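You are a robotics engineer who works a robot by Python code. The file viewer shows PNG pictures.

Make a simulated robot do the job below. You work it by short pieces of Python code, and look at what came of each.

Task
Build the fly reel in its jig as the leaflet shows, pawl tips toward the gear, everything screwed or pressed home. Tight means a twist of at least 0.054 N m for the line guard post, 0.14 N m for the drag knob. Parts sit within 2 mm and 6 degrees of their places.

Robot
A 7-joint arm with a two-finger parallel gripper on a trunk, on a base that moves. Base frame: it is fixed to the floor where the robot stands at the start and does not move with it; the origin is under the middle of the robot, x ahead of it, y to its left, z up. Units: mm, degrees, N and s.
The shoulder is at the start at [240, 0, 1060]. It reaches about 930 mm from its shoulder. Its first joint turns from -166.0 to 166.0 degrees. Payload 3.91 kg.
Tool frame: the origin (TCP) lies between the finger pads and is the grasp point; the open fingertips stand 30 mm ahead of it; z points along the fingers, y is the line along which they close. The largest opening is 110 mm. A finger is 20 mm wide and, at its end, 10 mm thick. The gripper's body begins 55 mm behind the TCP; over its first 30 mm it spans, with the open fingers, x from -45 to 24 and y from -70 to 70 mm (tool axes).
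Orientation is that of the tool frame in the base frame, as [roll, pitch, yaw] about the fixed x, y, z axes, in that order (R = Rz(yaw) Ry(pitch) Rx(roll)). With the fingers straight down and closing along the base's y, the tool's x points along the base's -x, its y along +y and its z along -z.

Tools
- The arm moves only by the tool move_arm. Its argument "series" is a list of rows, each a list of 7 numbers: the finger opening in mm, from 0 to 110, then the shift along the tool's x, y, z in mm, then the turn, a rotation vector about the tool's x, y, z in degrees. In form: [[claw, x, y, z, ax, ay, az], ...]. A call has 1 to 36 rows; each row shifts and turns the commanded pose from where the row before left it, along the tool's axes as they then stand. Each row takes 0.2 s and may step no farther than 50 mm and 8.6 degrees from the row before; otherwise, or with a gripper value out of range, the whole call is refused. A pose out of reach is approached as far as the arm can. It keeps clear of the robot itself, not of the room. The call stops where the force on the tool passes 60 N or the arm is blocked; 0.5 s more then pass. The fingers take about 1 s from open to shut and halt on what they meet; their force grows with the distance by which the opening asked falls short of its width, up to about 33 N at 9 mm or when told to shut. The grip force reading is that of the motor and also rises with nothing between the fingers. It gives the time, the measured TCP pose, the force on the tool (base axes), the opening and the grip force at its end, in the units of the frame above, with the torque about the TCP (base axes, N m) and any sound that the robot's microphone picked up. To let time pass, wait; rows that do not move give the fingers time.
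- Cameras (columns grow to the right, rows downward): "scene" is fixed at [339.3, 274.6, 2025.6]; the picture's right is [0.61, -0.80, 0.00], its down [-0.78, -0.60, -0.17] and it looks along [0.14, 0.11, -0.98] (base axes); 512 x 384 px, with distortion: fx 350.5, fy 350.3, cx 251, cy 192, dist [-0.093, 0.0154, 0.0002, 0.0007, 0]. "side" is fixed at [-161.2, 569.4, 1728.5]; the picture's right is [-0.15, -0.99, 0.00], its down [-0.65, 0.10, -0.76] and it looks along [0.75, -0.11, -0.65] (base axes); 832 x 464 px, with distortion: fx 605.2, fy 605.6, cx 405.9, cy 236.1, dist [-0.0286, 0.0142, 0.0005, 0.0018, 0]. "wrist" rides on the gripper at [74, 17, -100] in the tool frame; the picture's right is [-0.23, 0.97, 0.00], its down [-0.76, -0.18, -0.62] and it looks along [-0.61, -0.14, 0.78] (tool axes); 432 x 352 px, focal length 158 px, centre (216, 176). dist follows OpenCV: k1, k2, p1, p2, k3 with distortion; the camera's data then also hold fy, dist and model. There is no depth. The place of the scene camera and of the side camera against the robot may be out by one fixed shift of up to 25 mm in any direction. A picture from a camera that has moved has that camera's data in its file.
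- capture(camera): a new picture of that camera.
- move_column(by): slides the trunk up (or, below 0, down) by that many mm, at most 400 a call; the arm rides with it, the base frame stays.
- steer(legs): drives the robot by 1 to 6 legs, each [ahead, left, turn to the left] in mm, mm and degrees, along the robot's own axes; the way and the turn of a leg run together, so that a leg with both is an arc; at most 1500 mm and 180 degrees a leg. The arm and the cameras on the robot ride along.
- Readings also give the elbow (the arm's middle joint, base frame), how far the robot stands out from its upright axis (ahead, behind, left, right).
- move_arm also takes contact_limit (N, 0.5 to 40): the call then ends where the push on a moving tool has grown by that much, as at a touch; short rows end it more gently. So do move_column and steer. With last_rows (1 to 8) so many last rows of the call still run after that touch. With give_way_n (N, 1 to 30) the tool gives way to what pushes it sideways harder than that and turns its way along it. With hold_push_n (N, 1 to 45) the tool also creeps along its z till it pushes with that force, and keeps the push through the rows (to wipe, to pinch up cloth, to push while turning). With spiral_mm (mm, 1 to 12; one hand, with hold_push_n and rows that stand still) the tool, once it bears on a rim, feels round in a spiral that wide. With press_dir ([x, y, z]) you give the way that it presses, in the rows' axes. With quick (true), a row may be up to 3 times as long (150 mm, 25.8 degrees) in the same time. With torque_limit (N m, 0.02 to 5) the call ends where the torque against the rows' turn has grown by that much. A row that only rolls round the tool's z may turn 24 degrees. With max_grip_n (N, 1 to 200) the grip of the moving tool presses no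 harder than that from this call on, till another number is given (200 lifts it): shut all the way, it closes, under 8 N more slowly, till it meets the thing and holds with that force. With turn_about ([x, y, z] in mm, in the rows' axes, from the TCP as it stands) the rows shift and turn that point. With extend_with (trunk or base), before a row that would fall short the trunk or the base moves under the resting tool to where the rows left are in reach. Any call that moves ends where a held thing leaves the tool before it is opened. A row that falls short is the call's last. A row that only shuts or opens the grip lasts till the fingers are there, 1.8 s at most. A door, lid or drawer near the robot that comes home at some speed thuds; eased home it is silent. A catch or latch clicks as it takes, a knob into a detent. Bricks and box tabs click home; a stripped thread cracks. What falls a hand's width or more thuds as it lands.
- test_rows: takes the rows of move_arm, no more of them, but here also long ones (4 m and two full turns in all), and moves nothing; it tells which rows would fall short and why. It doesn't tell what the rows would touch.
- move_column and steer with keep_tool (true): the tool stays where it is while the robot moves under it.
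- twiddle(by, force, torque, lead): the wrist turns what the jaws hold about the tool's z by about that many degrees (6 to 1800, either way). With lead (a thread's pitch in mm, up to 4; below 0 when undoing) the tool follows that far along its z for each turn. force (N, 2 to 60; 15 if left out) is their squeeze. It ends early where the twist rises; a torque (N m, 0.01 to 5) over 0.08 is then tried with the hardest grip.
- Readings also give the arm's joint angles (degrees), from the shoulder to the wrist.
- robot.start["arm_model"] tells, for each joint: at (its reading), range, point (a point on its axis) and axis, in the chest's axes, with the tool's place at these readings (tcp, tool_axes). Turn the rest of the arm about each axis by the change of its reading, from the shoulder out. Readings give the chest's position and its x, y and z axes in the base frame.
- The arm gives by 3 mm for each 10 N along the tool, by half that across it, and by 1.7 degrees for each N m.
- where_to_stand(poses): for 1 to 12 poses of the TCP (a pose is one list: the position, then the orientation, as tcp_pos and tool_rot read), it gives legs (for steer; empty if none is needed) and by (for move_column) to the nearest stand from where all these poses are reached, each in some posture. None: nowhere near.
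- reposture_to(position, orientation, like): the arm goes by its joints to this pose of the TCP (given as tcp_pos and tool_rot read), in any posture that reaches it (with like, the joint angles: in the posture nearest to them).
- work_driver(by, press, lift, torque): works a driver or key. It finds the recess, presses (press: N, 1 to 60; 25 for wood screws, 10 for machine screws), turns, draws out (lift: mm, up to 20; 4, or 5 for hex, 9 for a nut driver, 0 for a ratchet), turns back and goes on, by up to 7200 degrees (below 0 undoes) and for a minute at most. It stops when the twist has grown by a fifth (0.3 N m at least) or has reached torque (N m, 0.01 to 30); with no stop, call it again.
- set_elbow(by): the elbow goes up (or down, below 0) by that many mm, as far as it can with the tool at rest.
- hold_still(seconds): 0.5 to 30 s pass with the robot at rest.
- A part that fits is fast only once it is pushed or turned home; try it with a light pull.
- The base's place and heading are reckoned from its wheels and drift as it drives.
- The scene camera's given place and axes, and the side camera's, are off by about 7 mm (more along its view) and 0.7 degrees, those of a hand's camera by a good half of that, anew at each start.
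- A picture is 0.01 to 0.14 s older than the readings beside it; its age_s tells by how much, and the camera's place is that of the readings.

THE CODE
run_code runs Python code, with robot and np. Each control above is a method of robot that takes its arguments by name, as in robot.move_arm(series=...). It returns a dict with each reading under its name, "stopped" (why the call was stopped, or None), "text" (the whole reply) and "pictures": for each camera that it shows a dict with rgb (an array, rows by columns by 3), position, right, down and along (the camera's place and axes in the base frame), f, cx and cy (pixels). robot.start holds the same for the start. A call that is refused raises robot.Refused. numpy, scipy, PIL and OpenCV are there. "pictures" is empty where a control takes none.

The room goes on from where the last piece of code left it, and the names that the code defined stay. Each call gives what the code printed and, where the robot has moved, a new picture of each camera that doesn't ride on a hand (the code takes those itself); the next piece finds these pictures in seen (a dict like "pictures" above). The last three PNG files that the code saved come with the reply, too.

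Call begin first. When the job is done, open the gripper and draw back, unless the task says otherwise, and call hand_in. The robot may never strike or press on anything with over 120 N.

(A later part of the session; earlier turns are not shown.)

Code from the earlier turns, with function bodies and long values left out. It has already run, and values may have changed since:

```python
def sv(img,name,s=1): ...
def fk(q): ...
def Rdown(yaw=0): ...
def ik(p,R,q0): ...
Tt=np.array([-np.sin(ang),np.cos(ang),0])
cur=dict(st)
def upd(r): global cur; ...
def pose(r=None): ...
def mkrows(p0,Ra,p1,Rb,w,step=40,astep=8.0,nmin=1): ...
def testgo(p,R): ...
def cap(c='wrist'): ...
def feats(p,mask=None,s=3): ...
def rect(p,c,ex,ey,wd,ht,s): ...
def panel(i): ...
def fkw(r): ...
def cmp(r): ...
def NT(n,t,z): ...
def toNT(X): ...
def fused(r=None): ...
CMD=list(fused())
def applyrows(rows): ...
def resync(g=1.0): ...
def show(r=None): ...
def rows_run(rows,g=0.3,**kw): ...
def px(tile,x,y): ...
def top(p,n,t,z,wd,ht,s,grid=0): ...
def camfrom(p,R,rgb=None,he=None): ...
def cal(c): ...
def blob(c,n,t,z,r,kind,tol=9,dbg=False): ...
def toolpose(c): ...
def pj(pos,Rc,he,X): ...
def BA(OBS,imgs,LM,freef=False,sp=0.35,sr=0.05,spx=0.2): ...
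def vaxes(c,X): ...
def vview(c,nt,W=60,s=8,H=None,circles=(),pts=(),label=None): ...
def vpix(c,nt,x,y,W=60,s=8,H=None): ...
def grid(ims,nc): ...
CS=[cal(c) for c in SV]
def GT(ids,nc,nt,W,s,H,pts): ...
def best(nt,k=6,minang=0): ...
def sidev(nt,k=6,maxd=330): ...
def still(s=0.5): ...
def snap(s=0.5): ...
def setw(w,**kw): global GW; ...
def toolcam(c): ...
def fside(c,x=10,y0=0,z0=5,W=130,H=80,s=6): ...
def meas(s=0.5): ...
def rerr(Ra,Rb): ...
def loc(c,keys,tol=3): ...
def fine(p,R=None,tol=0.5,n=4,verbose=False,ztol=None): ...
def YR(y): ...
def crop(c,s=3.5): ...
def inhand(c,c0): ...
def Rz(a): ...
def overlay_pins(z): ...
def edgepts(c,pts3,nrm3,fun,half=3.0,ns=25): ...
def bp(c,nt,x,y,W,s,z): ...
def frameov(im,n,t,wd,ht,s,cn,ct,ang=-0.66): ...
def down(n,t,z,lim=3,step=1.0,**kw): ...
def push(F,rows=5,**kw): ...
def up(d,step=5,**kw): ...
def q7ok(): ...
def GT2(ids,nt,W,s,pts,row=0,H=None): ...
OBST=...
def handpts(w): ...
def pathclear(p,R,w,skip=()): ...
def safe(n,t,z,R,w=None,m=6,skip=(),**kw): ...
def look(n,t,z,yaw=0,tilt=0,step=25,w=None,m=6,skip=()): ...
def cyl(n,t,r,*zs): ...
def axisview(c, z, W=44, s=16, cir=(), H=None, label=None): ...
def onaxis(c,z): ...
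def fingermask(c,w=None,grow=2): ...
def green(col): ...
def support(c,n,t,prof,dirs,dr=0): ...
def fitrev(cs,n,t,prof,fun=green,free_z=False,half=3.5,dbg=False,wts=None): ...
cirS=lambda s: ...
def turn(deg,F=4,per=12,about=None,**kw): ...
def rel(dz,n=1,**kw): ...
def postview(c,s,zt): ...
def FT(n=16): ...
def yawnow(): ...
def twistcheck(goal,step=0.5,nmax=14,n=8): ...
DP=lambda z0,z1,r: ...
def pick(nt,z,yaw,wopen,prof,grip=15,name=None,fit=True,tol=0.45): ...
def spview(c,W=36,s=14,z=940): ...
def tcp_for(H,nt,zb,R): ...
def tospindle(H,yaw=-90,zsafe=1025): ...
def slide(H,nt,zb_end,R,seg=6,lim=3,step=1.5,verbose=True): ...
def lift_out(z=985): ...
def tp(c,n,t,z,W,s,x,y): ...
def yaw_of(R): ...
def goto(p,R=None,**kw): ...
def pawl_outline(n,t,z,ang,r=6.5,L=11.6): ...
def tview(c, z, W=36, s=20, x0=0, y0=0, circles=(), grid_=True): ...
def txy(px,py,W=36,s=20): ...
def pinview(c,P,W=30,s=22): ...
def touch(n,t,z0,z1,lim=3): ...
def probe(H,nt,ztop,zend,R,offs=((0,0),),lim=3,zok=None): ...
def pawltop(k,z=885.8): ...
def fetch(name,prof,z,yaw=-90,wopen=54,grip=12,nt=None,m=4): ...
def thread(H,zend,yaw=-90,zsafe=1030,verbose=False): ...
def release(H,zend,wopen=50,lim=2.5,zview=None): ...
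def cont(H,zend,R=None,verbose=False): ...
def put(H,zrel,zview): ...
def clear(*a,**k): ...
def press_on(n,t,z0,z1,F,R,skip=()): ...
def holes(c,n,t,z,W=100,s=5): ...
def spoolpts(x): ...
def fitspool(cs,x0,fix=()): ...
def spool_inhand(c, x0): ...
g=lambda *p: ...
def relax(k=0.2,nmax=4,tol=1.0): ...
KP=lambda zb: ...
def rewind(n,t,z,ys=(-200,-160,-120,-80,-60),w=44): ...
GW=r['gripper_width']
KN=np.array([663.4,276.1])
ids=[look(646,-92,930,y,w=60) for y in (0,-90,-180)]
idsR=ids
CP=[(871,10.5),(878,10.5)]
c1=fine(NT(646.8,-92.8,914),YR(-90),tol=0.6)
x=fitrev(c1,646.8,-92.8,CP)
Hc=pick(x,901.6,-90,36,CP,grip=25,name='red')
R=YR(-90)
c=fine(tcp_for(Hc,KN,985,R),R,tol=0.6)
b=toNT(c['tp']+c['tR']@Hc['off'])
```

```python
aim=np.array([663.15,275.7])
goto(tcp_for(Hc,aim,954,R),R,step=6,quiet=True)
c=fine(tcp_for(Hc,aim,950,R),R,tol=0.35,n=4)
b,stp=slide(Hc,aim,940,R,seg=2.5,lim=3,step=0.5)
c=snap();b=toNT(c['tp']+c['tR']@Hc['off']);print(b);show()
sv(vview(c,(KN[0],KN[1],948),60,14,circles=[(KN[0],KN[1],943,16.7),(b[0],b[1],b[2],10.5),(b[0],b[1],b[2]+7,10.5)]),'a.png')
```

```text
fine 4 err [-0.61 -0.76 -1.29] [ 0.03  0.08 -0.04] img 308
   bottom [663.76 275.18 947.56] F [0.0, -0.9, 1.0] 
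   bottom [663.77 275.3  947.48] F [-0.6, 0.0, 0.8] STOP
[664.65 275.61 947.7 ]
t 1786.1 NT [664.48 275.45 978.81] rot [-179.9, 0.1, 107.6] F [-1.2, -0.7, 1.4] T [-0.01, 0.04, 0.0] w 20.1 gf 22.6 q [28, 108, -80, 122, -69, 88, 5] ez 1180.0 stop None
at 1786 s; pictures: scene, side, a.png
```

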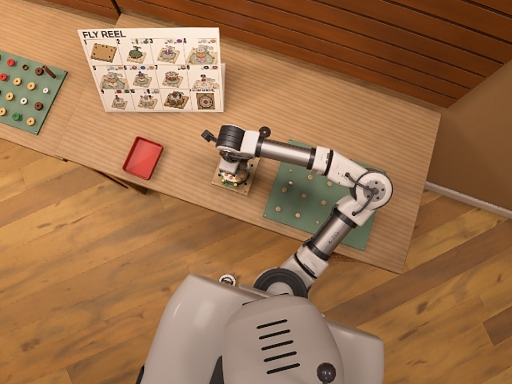

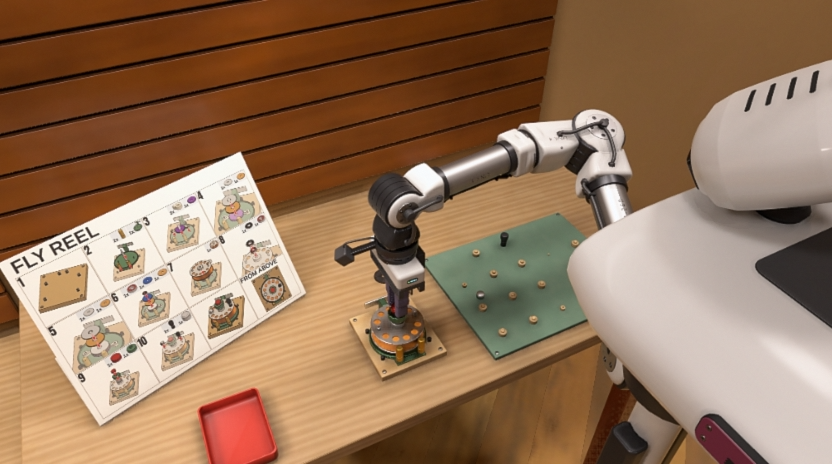

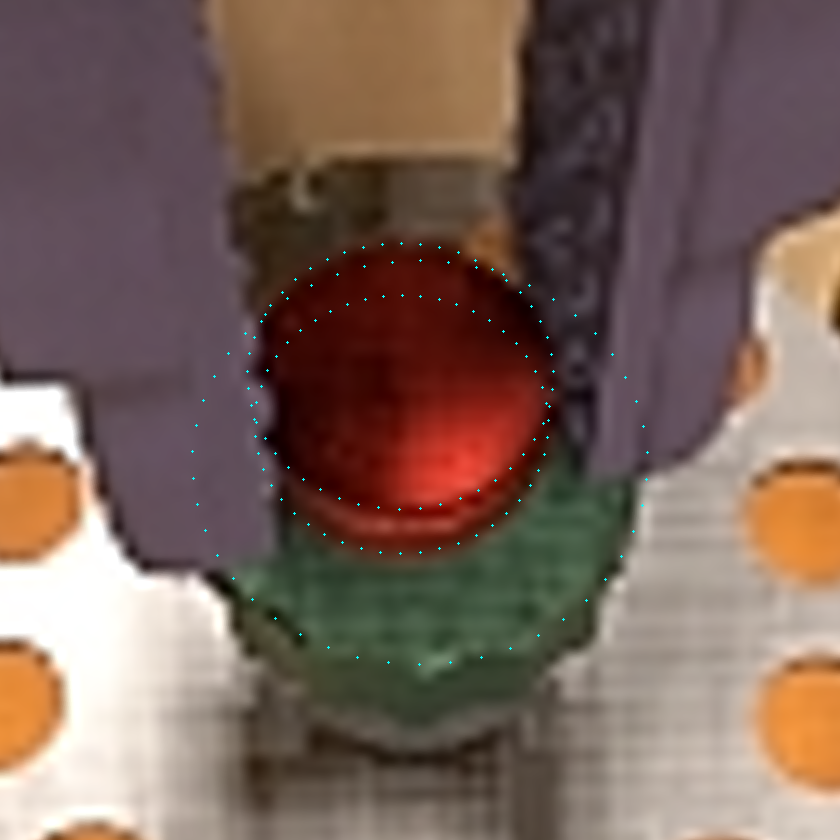

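```python
rel(2.0)
aim=np.array([663.5,275.9])
c=fine(tcp_for(Hc,aim,949.2,R),R,tol=0.35,n=5,ztol=0.9,verbose=True)
print(toNT(c['tp']+c['tR']@Hc['off']))
m,Rm=fused()
r=rows_run(mkrows(CMD[0],CMD[1],CMD[0]+[0,0,-4],CMD[1],GW,0.4),g=0,contact_limit=3);resync(1)
c=snap();b=toNT(c['tp']+c['tR']@Hc['off']);print(b);show()
sv(vview(c,(KN[0],KN[1],948),60,14,circles=[(KN[0],KN[1],943,16.7),(b[0],b[1],b[2],10.5),(b[0],b[1],b[2]+7,10.5)]),'a.png')
```

```text
t 1787.0 NT [664.34 275.82 980.38] rot [-180.0, 0.0, 107.6] F [0.6, -0.4, -0.1] T [-0.02, 0.02, 0.02] w 20.1 gf 22.2 q [28, 109, -80, 121, -69, 88, 5] ez 1184.3 stop None
   mean F [-0.15, -0.29, -0.24]
   fine 0 [-1.02 -0.1   0.03] [-0.04 -0.03  0.03]
   fine 1 [-0.29  0.84  0.4 ] [-0.03 -0.05  0.06]
   fine 2 [ 0.27 -0.48  0.74] [-0.04 -0.04  0.  ]
   fine 3 [ 0.23  0.43 -0.65] [-0.07 -0.09  0.  ]
   fine 4 [ 0.21  0.6  -0.36] [-0.03 -0.1   0.02]
   fine 5 [ 0.47 -0.19 -0.61] [-0.06 -0.07  0.04]
fine 5 err [-0.47  0.19  0.61] [ 0.06  0.07 -0.04] img 310
[663.   276.13 949.81]
[664.   276.69 948.01]
t 1795.2 NT [663.97 276.65 978.94] rot [-180.0, 0.0, 107.6] F [-0.6, 1.4, 0.9] T [-0.02, 0.0, 0.0] w 20.1 gf 22.9 q [28, 109, -80, 122, -69, 88, 5] ez 1181.4 stop None
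at 1795 s; pictures: scene, side, a.png
```

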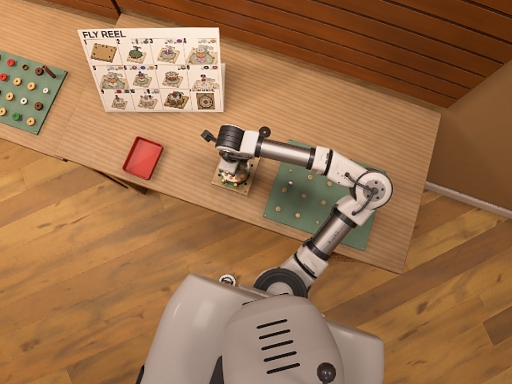

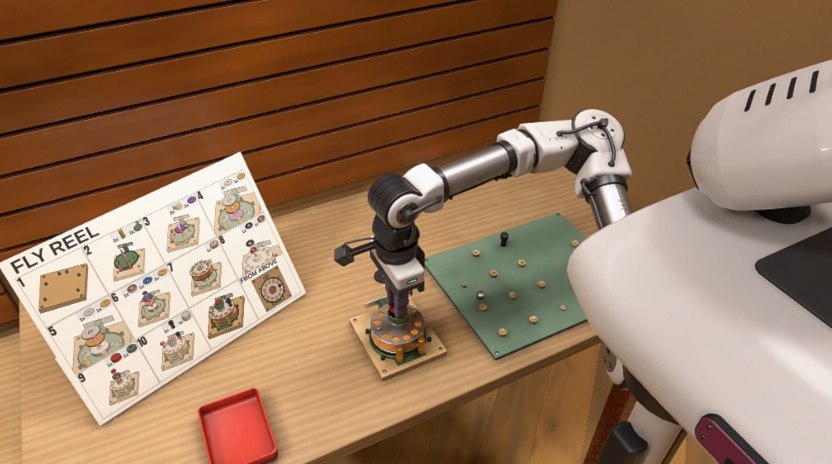

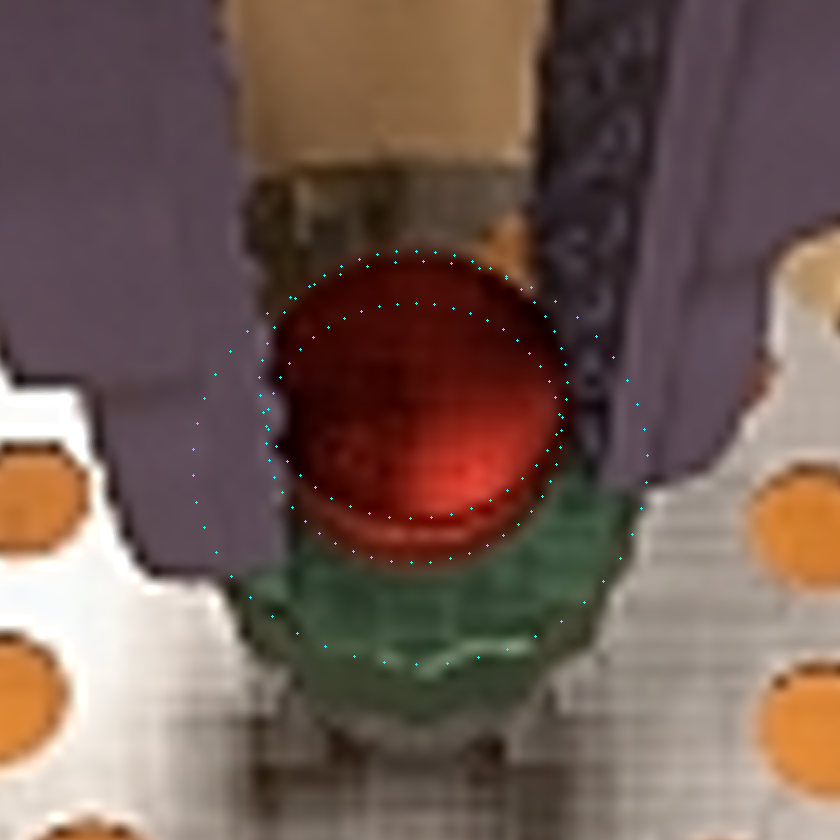

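```python
def bot(Hx):
    m,Rm=fused();return toNT(m+Rm@Hx['off'])
for f in (5,9):
    r=push(f,rows=6);print(bot(Hc),r.get('mean force'))
c=snap();b=toNT(c['tp']+c['tR']@Hc['off']);print(b);show()
sv(vview(c,(KN[0],KN[1],948),60,14,circles=[(KN[0],KN[1],943,16.7),(b[0],b[1],b[2],10.5),(b[0],b[1],b[2]+7,10.5)]),'a.png')
```

```text
t 1796.6 NT [663.64 277.21 978.28] rot [-180.0, 0.0, 107.6] F [0.4, -0.1, 4.1] T [-0.04, -0.01, -0.01] w 19.7 gf 22.5 q [28, 108, -80, 122, -69, 88, 5] ez 1181.5 stop None
[663.64 277.39 947.32] [0.36, -0.36, 4.48]
t 1798.1 NT [662.95 277.61 977.2 ] rot [-180.0, 0.0, 107.6] F [-1.7, -1.2, 8.1] T [-0.09, 0.02, 0.0] w 20.2 gf 23.4 q [28, 108, -81, 122, -69, 88, 5] ez 1181.2 stop None
[662.95 277.77 946.23] [-0.21, -0.33, 7.4]
[663.39 277.93 946.05]
t 1798.6 NT [662.99 277.65 976.91] rot [-179.9, 0.1, 107.6] F [-1.6, -1.2, 7.6] T [-0.11, 0.04, -0.05] w 20.0 gf 22.5 q [28, 108, -81, 122, -69, 88, 5] ez 1181.2 stop None
at 1799 s; pictures: scene, side, a.png
```

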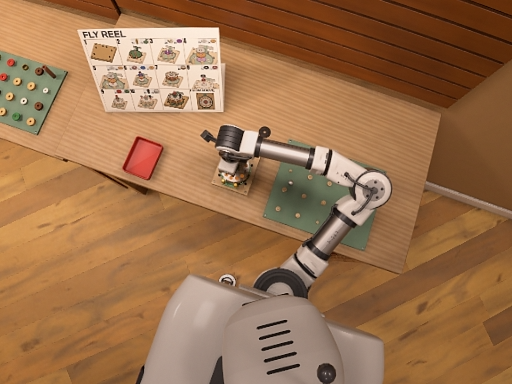

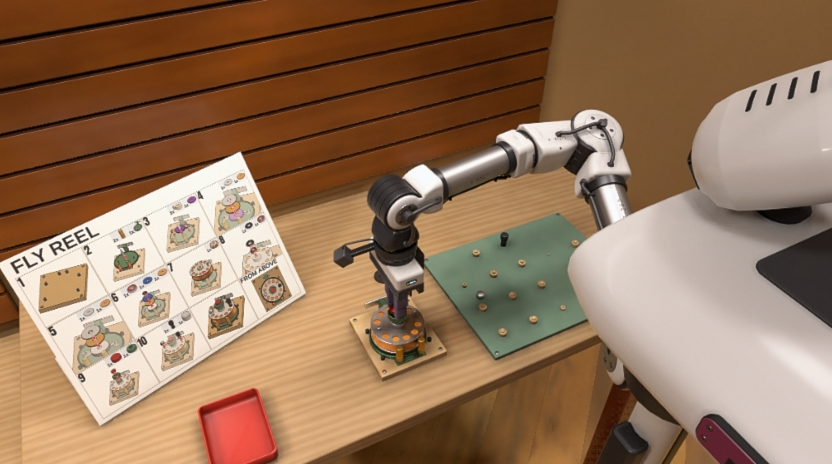

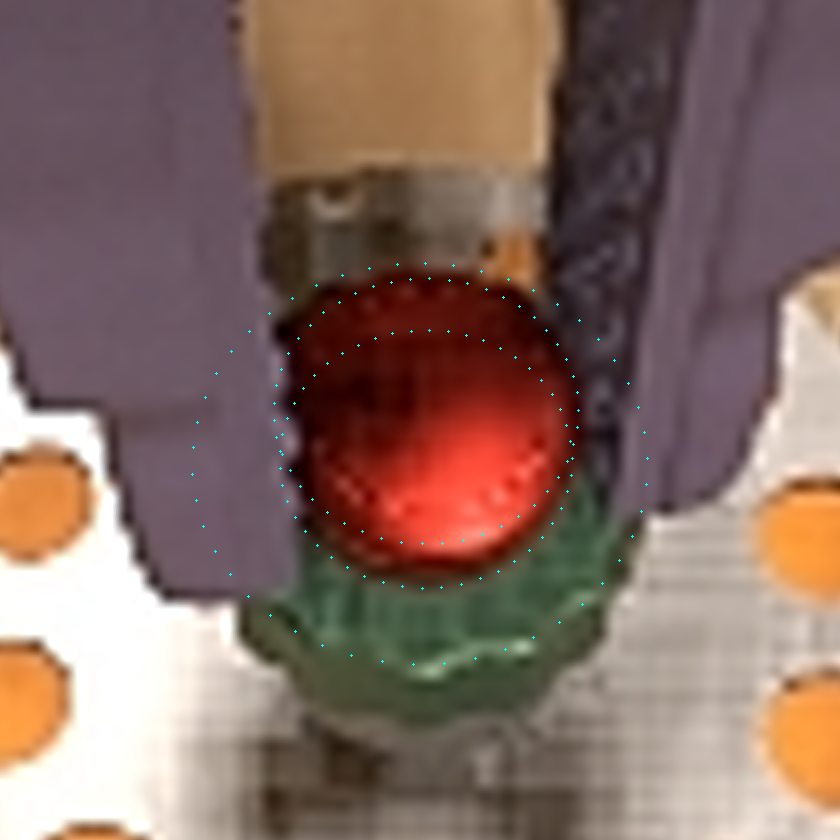

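```python
rel(1.4);print(bot(Hc))
for i in range(4):
    d=-0.6*Tt
    upd(robot.move_arm(series=[[GW,*(CMD[1].T@d),0,0,0]]+[[GW,0,0,0,0,0,0]]*3));resync(1)
    F,T,sd=FT(3);print(i,'F',toNT(F),'T',T,bot(Hc))
    if F@Tt>2.5 or bot(Hc)[1]<275.7: break
c=snap();b=toNT(c['tp']+c['tR']@Hc['off']);print(b);show()
sv(vview(c,(KN[0],KN[1],948),60,14,circles=[(KN[0],KN[1],943,16.7),(b[0],b[1],b[2],10.5),(b[0],b[1],b[2]+7,10.5)]),'a.png')
```

```text
t 1799.4 NT [663.52 276.99 976.92] rot [-179.9, 0.1, 107.6] F [-1.4, -1.5, 5.1] T [-0.06, 0.05, -0.03] w 20.0 gf 22.3 q [28, 108, -81, 121, -69, 88, 5] ez 1181.2 stop None
   mean F [-1.36, -0.45, 4.63]
[663.45 277.12 945.95]
0 F [-1.77 -1.1   4.63] T [-0.07  0.04  0.01] [663.47 277.11 945.95]
1 F [-1.45 -0.15  0.5 ] T [-0.02  0.04 -0.  ] [662.58 276.05 943.98]
2 F [-1.4   0.22  1.27] T [-0.03  0.04  0.  ] [662.61 276.04 943.98]
3 F [-0.52  1.19  0.6 ] T [0.03 0.03 0.  ] [663.31 275.34 944.14]
[663.36 275.29 943.89]
t 1807.9 NT [663.33 275.16 975.11] rot [-179.9, 0.0, 107.6] F [-0.3, 1.3, 0.2] T [0.06, 0.03, 0.02] w 20.0 gf 22.1 q [28, 108, -81, 122, -70, 88, 5] ez 1181.2 stop None
at 1808 s; pictures: scene, side, a.png
```

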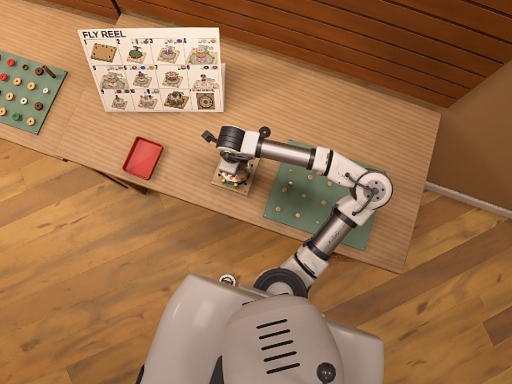

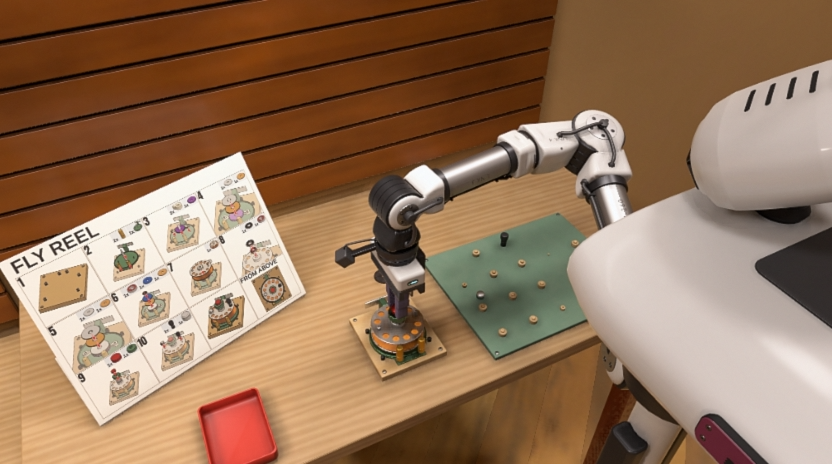

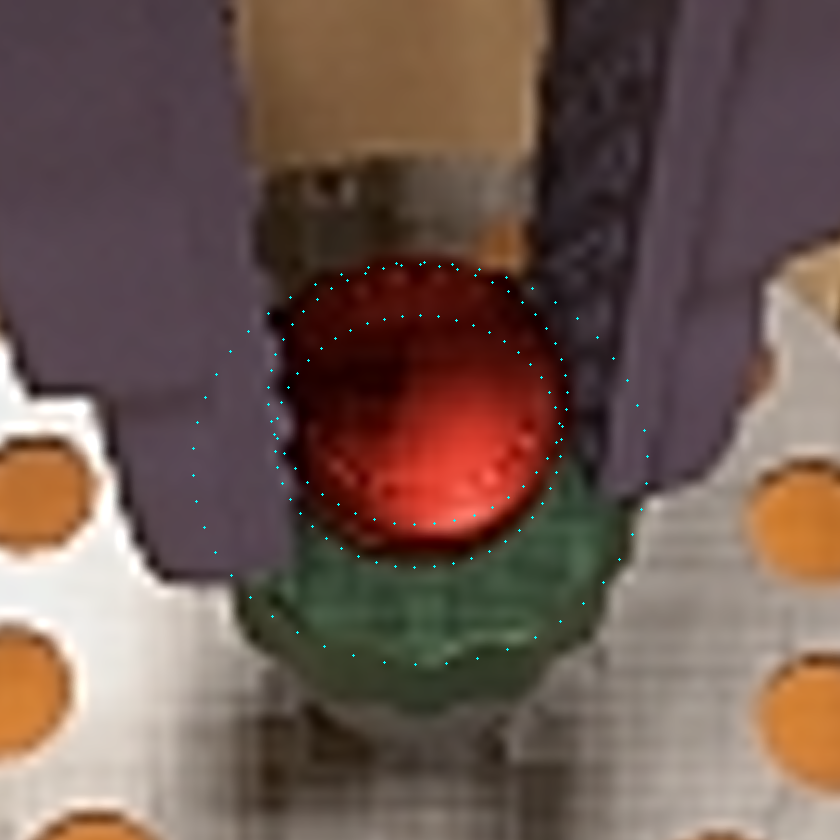

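```python
r=rows_run(mkrows(CMD[0],CMD[1],CMD[0]+[0,0,-2.0]+0.3*Tt,CMD[1],GW,0.3),g=0,contact_limit=4);resync(1)
F,T,sd=FT(4);print('F',toNT(F),'T',T,bot(Hc))
c=snap();b=toNT(c['tp']+c['tR']@Hc['off']);print(b);show()
sv(vview(c,(KN[0],KN[1],948),60,14,circles=[(KN[0],KN[1],943,16.7),(b[0],b[1],b[2],10.5),(b[0],b[1],b[2]+7,10.5)]),'a.png')
```

```text
F [0.23 0.06 1.48] T [ 0.02  0.   -0.01] [663.4  275.07 943.74]
[663.41 275.06 943.57]
t 1811.8 NT [663.42 274.92 974.71] rot [-180.0, 0.0, 107.6] F [-0.7, -0.5, 0.5] T [0.04, -0.01, 0.01] w 20.0 gf 22.5 q [28, 108, -81, 122, -70, 88, 5] ez 1181.2 stop None
at 1812 s; pictures: scene, side, a.png
```

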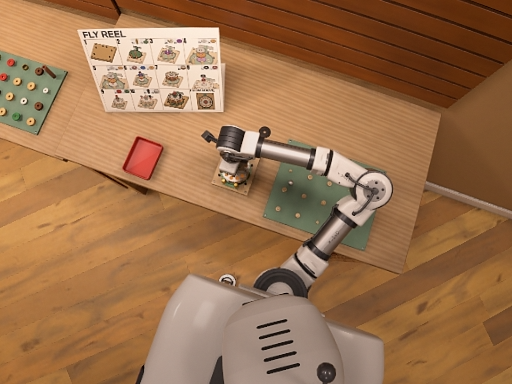

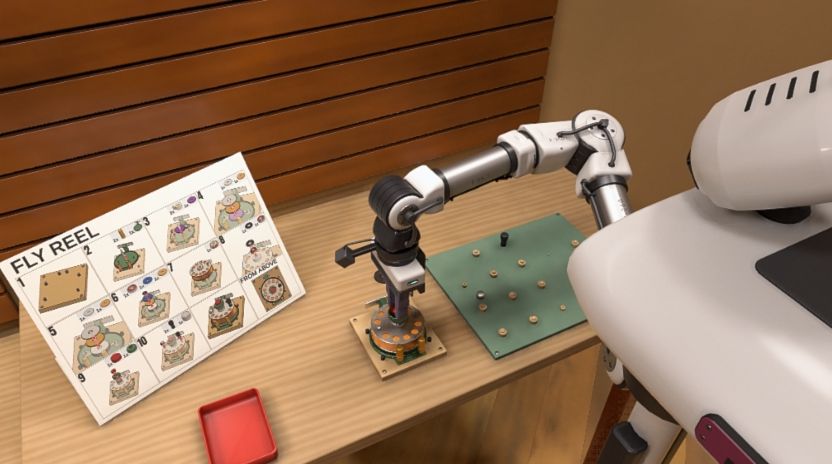

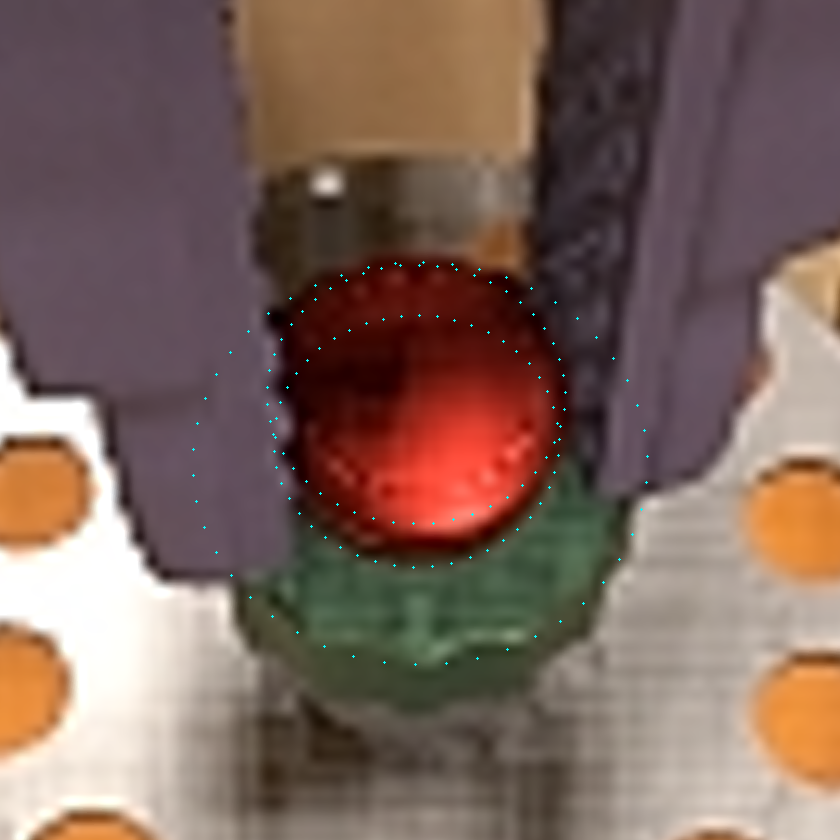

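```python
ims=[]
for i in range(4):
    upd(robot.move_arm(series=[[GW,0,0,0.4,0,0,0]]*2+[[GW,0,0,0,0,0,0]]*3));resync(1)
    F,T,sd=FT(3);print(i,'F',toNT(F),'T',T,bot(Hc))
    c=snap();b=toNT(c['tp']+c['tR']@Hc['off'])
    ims.append(vview(c,(KN[0],KN[1],948),45,10,circles=[(b[0],b[1],b[2],10.5),(b[0],b[1],b[2]+7,10.5)]))
    if F[2]>9: break
sv(np.hstack(ims),'a.png')
```

```text
0 F [0.48 0.51 2.93] T [ 0.02  0.   -0.01] [663.3  275.26 943.74]
1 F [0.19 0.04 2.67] T [0.03 0.03 0.01] [663.3  275.26 943.74]
2 F [ 0.45 -0.01  4.9 ] T [0.05 0.03 0.  ] [663.49 275.27 943.73]
3 F [-0.1   0.45  4.63] T [0.06 0.05 0.  ] [663.78 274.82 942.98]
at 1823 s; pictures: scene, side, a.png
```

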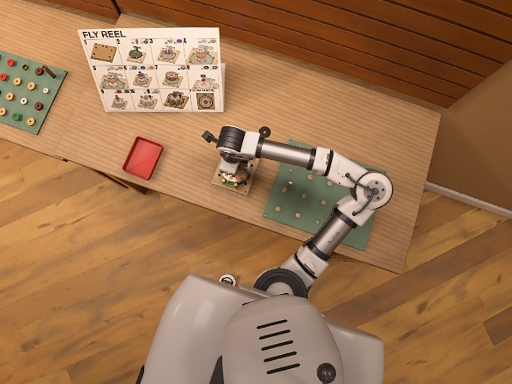

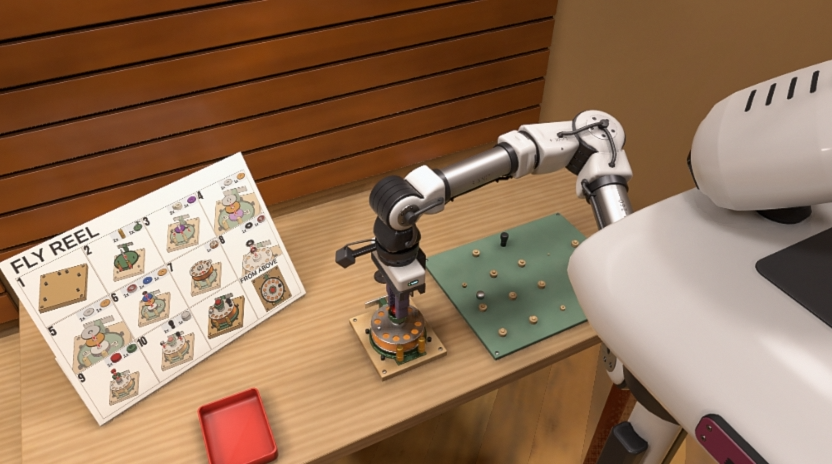

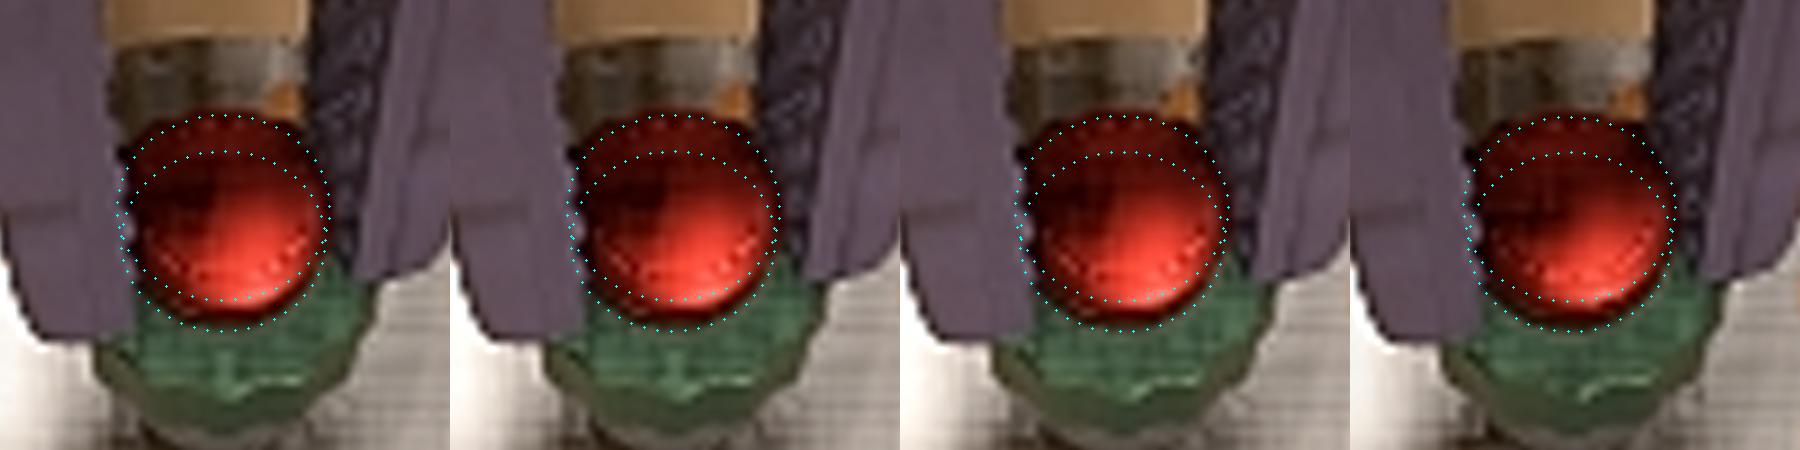

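```python
ims=[]
for i in range(4):
    upd(robot.move_arm(series=[[GW,0,0,0.4,0,0,0]]*2+[[GW,0,0,0,0,0,0]]*3));resync(1)
    F,T,sd=FT(3);print(i,'F',toNT(F),'T',T,bot(Hc))
    c=snap();b=toNT(c['tp']+c['tR']@Hc['off'])
    ims.append(vview(c,(KN[0],KN[1],948),45,10,circles=[(b[0],b[1],b[2],10.5),(b[0],b[1],b[2]+7,10.5)]))
    if F[2]>10: break
sv(np.hstack(ims),'a.png')
```

```text
0 F [-0.12 -1.01  6.5 ] T [0.04 0.02 0.  ] [663.46 274.47 942.22]
1 F [-0.59 -0.51  6.9 ] T [0.05 0.01 0.02] [663.32 274.8  942.02]
2 F [-0.86 -0.8   9.  ] T [ 0.02  0.02 -0.01] [663.51 274.75 942.05]
3 F [-0.3  -0.92 11.1 ] T [ 0.04  0.03 -0.02] [663.45 274.75 942.06]
at 1834 s; pictures: scene, side, a.png
```

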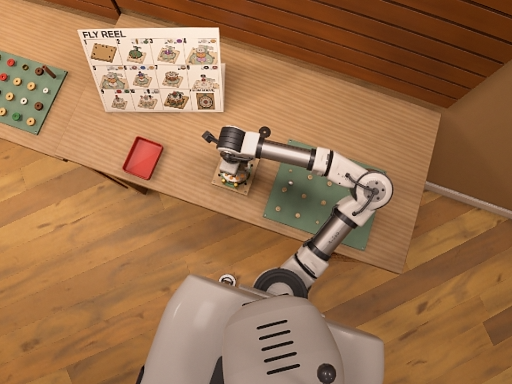

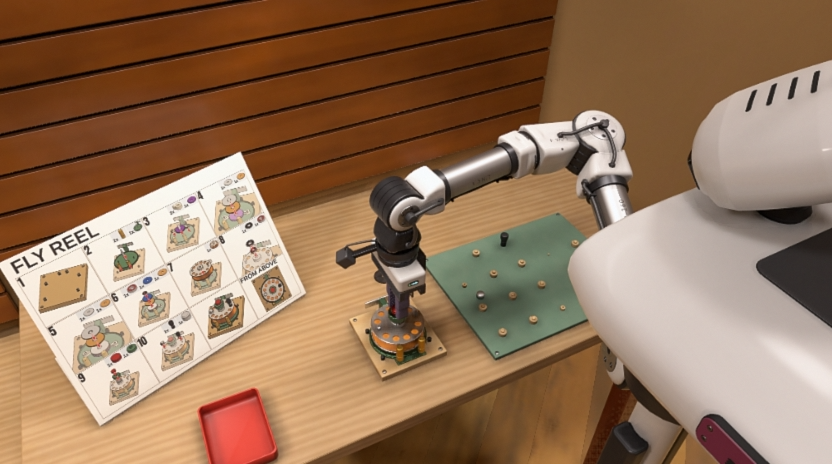

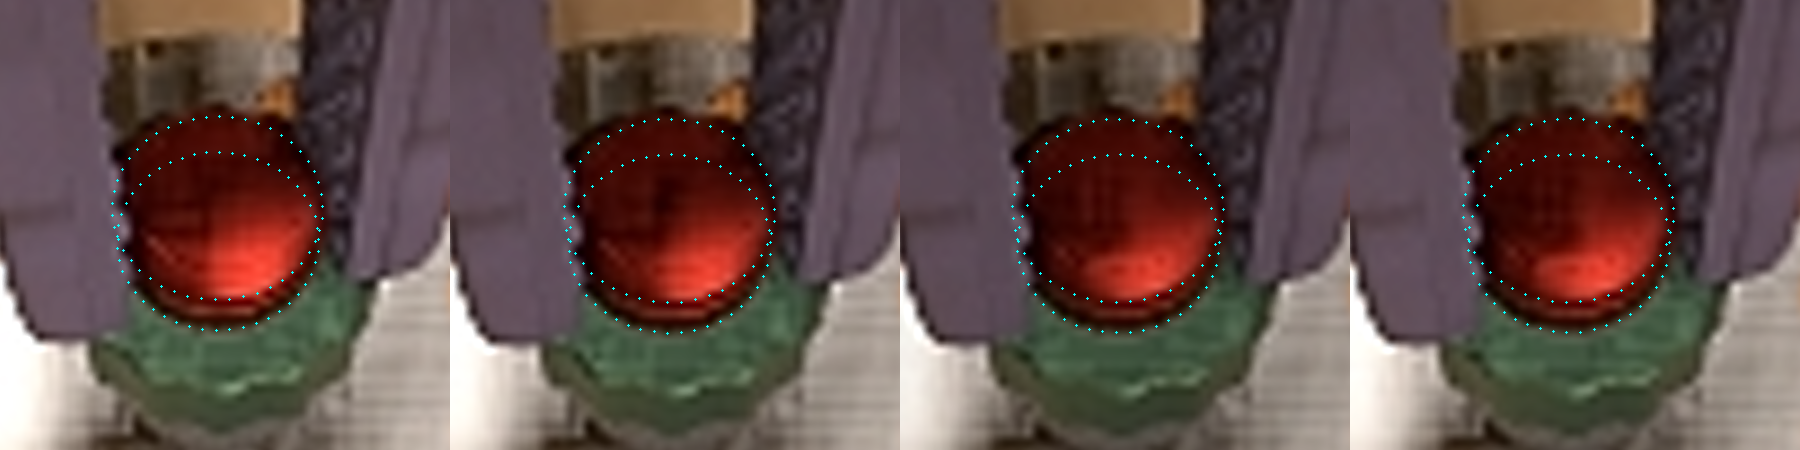

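```python
rel(3.2,n=3);print(FT(4),bot(Hc))
setw(34);lift_out(1000)
ids=[look(663.5,275.5,992,y,w=100) for y in (-90,-180,0)]
x=fitspool([CS[i] for i in ids],[664,276,914.3,-90.5,35.95])
sv(np.hstack([vview(CS[i],(x[0],x[1],945),45,13,circles=[(x[0],x[1],z_,r_) for z_,r_ in [(943,16.7),(943,10.5),(950,10.5)]]) for i in ids]),'a.png')
sv(np.hstack([vview(CS[i],(x[0],x[1],945),45,13) for i in ids]),'b.png')
```

```text
t 1834.9 NT [663.47 274.26 973.04] rot [-180.0, -0.1, 107.6] F [-0.9, 0.1, 4.7] T [0.07, 0.04, -0.05] w 20.0 gf 22.1 q [28, 108, -81, 122, -70, 88, 5] ez 1179.8 stop None
   mean F [-0.12, -0.4, 4.59]
(array([-0.17, -0.3 ,  4.62]), array([ 0.03, -0.01, -0.01]), array([0.01, 0.02, 0.01])) [663.49 274.44 942.07]
323 (663.5, 275.5, 992, -90) [ 28. 109. -79. 121. -68.  89.   4.] 1187.8
324 (663.5, 275.5, 992, -180) [ 28. 108. -78. 121. -68.  90.  95.] 1183.7
325 (663.5, 275.5, 992, 0) [ 26. 100. -74. 121. -73.  98. -82.] 1136.4
spool [663.74 275.72 915.12 -91.02  35.81] [9, 5, 6] rms 0.27
at 1852 s; pictures: scene, side, a.png, b.png
```

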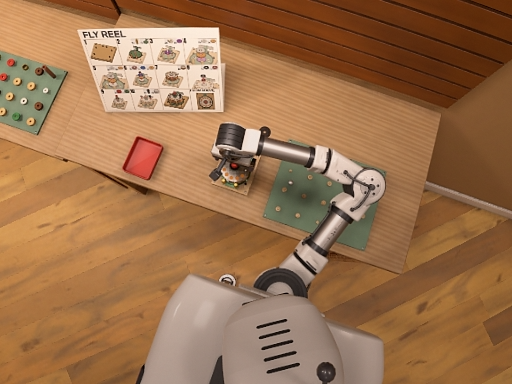

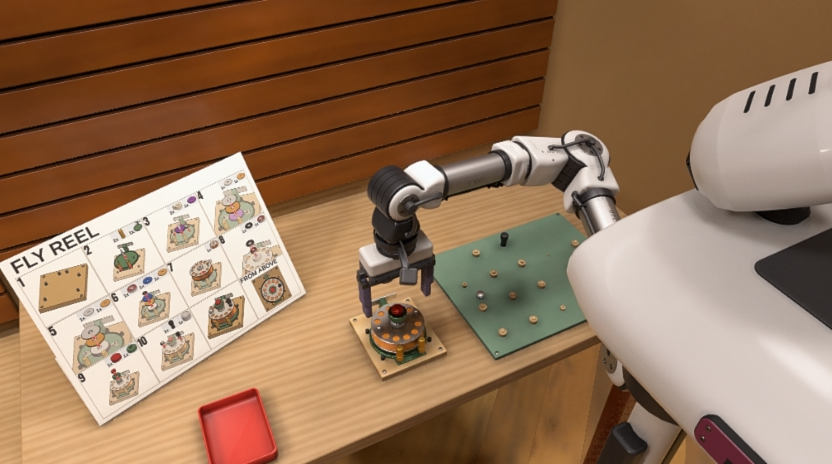

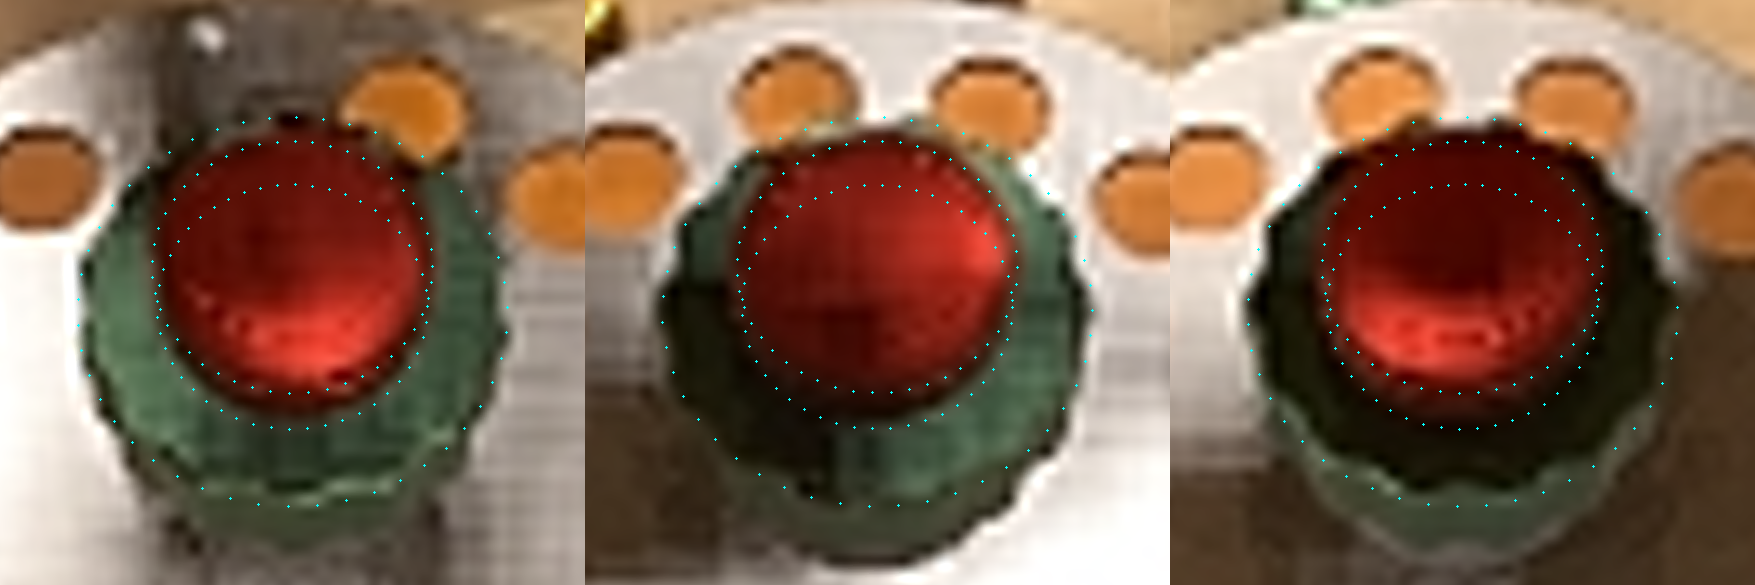

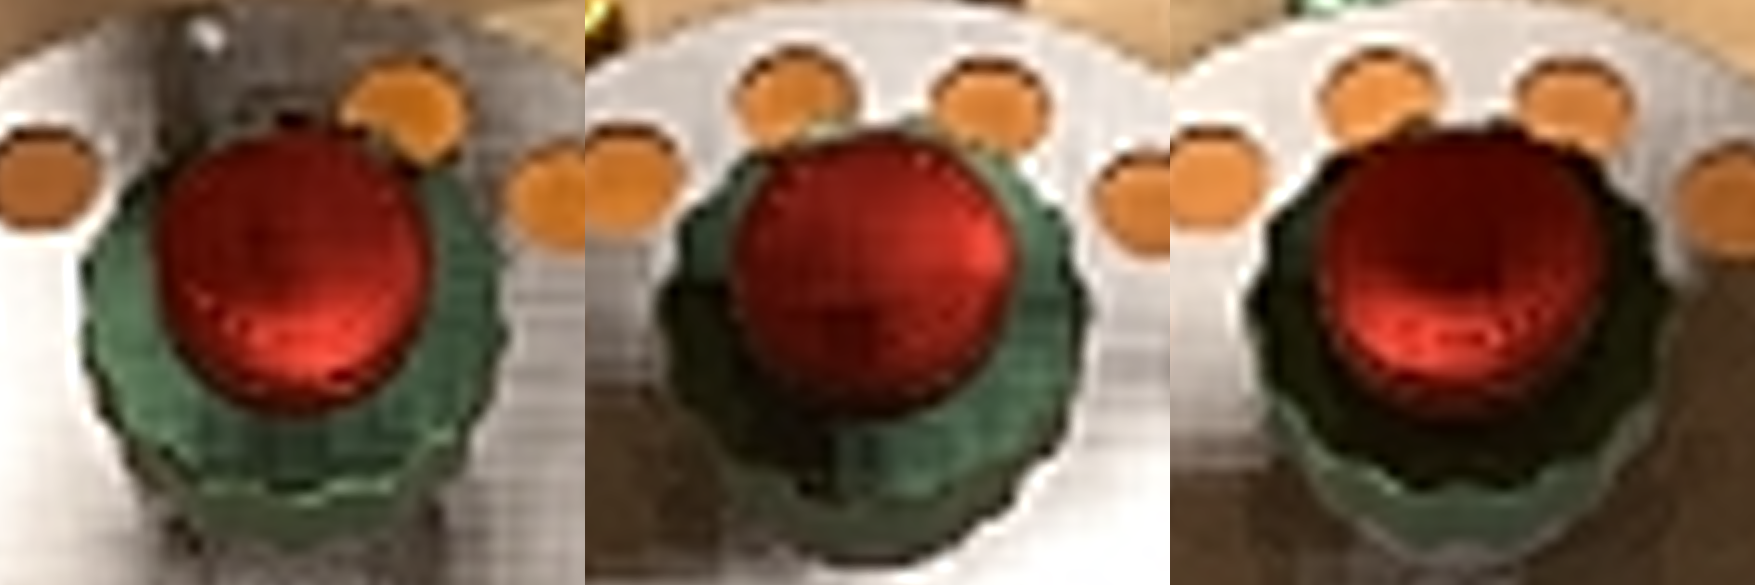

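```python
R=YR(-90);OBST['red']=(663.7,275.7,11,952)
safe(663.7,275.5,995,R,w=60);setw(0,max_grip_n=15)
out=press_on(663.6,275.4,985.5,975,(4,10,16,24,30),R);print(np.array(out)-29.3)
```

```text
fine 0 err [0.13 0.21 0.17] [-0.14  0.02 -0.07] img 326
t 1862.8 NT [663.21 275.5  981.84] rot [-179.9, 0.1, 107.7] F [0.0, 0.7, 0.6] T [0.01, 0.01, 0.04] w 0.0 gf 0.2 q [28, 109, -80, 121, -69, 89, 5] ez 1183.6 stop stopped in row 11: the force on the tool changed by as much as was asked; the commanded pose now lies on the row's line, as far along as the tool got
t 1864.3 NT [663.15 275.45 981.57] rot [180.0, 0.1, 107.6] F [1.2, 0.3, 4.8] T [-0.01, -0.04, 0.0] w 0.0 gf 0.1 q [28, 109, -80, 121, -69, 89, 5] ez 1183.6 stop None
t 1865.8 NT [663.29 275.37 981.63] rot [180.0, 0.1, 107.6] F [1.0, -0.6, 9.4] T [-0.01, -0.03, -0.01] w 0.0 gf 0.2 q [28, 109, -80, 121, -69, 89, 5] ez 1183.6 stop None
t 1867.2 NT [664.   275.14 981.81] rot [179.8, 0.0, 107.5] F [0.5, -1.1, 16.7] T [-0.07, -0.03, 0.0] w 0.0 gf 0.1 q [28, 109, -80, 121, -69, 88, 5] ez 1183.6 stop None
t 1868.5 NT [663.58 275.3  981.59] rot [179.7, 0.0, 107.5] F [0.0, -1.2, 23.4] T [-0.05, -0.05, 0.0] w 0.0 gf 0.0 q [28, 109, -80, 122, -69, 88, 5] ez 1183.6 stop None
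t 1870.0 NT [663.56 275.22 981.82] rot [179.5, -0.1, 107.4] F [2.3, -2.4, 30.6] T [-0.06, -0.07, -0.01] w 0.0 gf 0.1 q [28, 109, -80, 122, -69, 88, 5] ez 1183.6 stop None
t 1871.2 NT [663.81 275.19 982.16] rot [179.9, -0.1, 107.6] F [-0.4, 0.8, 8.6] T [0.07, 0.05, -0.01] w 0.0 gf 0.1 q [28, 109, -80, 122, -69, 88, 5] ez 1183.3 stop None
   mean F [-0.77, 0.98, 9.1]
[952.27 952.33 952.51 952.29 952.52]
at 1872 s; pictures: scene, side
```

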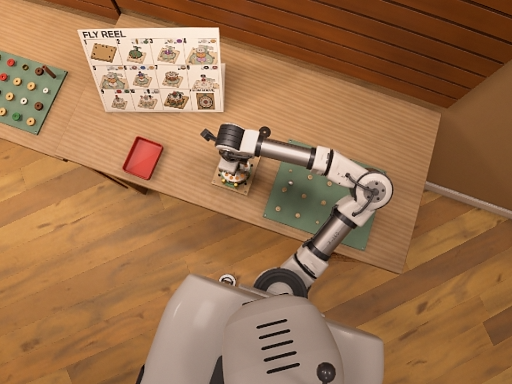

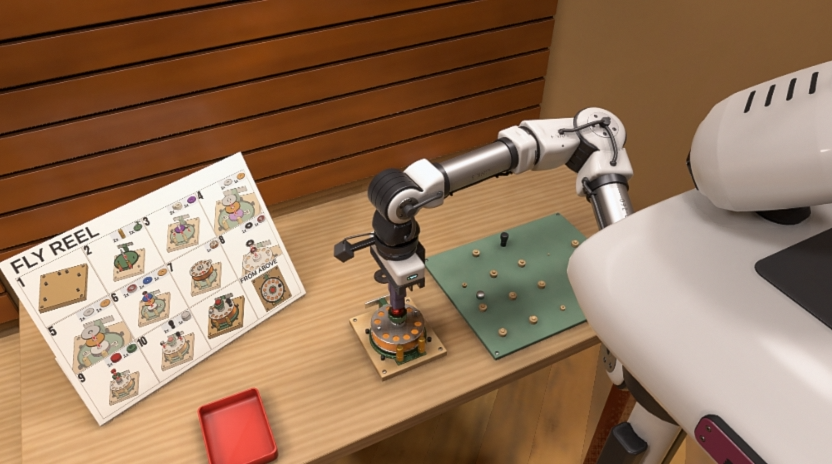

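```python
def pulltest(n,t,z,R,wopen,grip=15,goal=1.3,maxrise=1.5,step=0.5,nmax=12):
    setw(wopen);down(n,t,z+1,step=3,lim=3,quiet=True)
    if cur['stopped']: raise Exception('touch')
    c0=fine(NT(n,t,z),R,tol=0.5,ztol=0.6)
    F0,_,_=FT(8)
    setw(0,max_grip_n=grip);F,T,_=FT(6);print('gripped',cur['gripper_width'],F-F0);z0=toNT(fused()[0])[2];tot=0
    for i in range(nmax):
        upd(robot.move_arm(series=[[GW,0,0,-step,0,0,0]]+[[GW,0,0,0,0,0,0]]*2));tot+=step;resync(1)
        F,T,_=FT(6);dz=toNT(fused()[0])[2]-z0;print('  ',tot,'rise %.2f'%dz,F-F0)
        if F[2]-F0[2]<-goal or dz>maxrise: break
    c1=snap()
    return c0,c1,tot
c0,c1,tot=pulltest(663.6,275.4,975.0,R,32)
sv(np.hstack([vview(k,(663.6,275.4,935),110,8,circles=[(663.6,275.4,943.5,16.7),(663.6,275.4,914.5,48)]) for k in (c0,c1)]),'a.png')
```

```text
fine 4 err [-0.79  0.5   0.45] [-0.1   0.01 -0.14] img 327
gripped 20.0 [-0.03  0.22 -0.53]
   0.5 rise 0.00 [ 0.    0.23 -0.28]
   1.0 rise 0.37 [-0.03  0.08 -0.83]
   1.5 rise 0.33 [-0.33 -0.02 -1.03]
   2.0 rise 1.70 [-0.11  0.18 -1.16]
at 1897 s; pictures: scene, side, a.png
```

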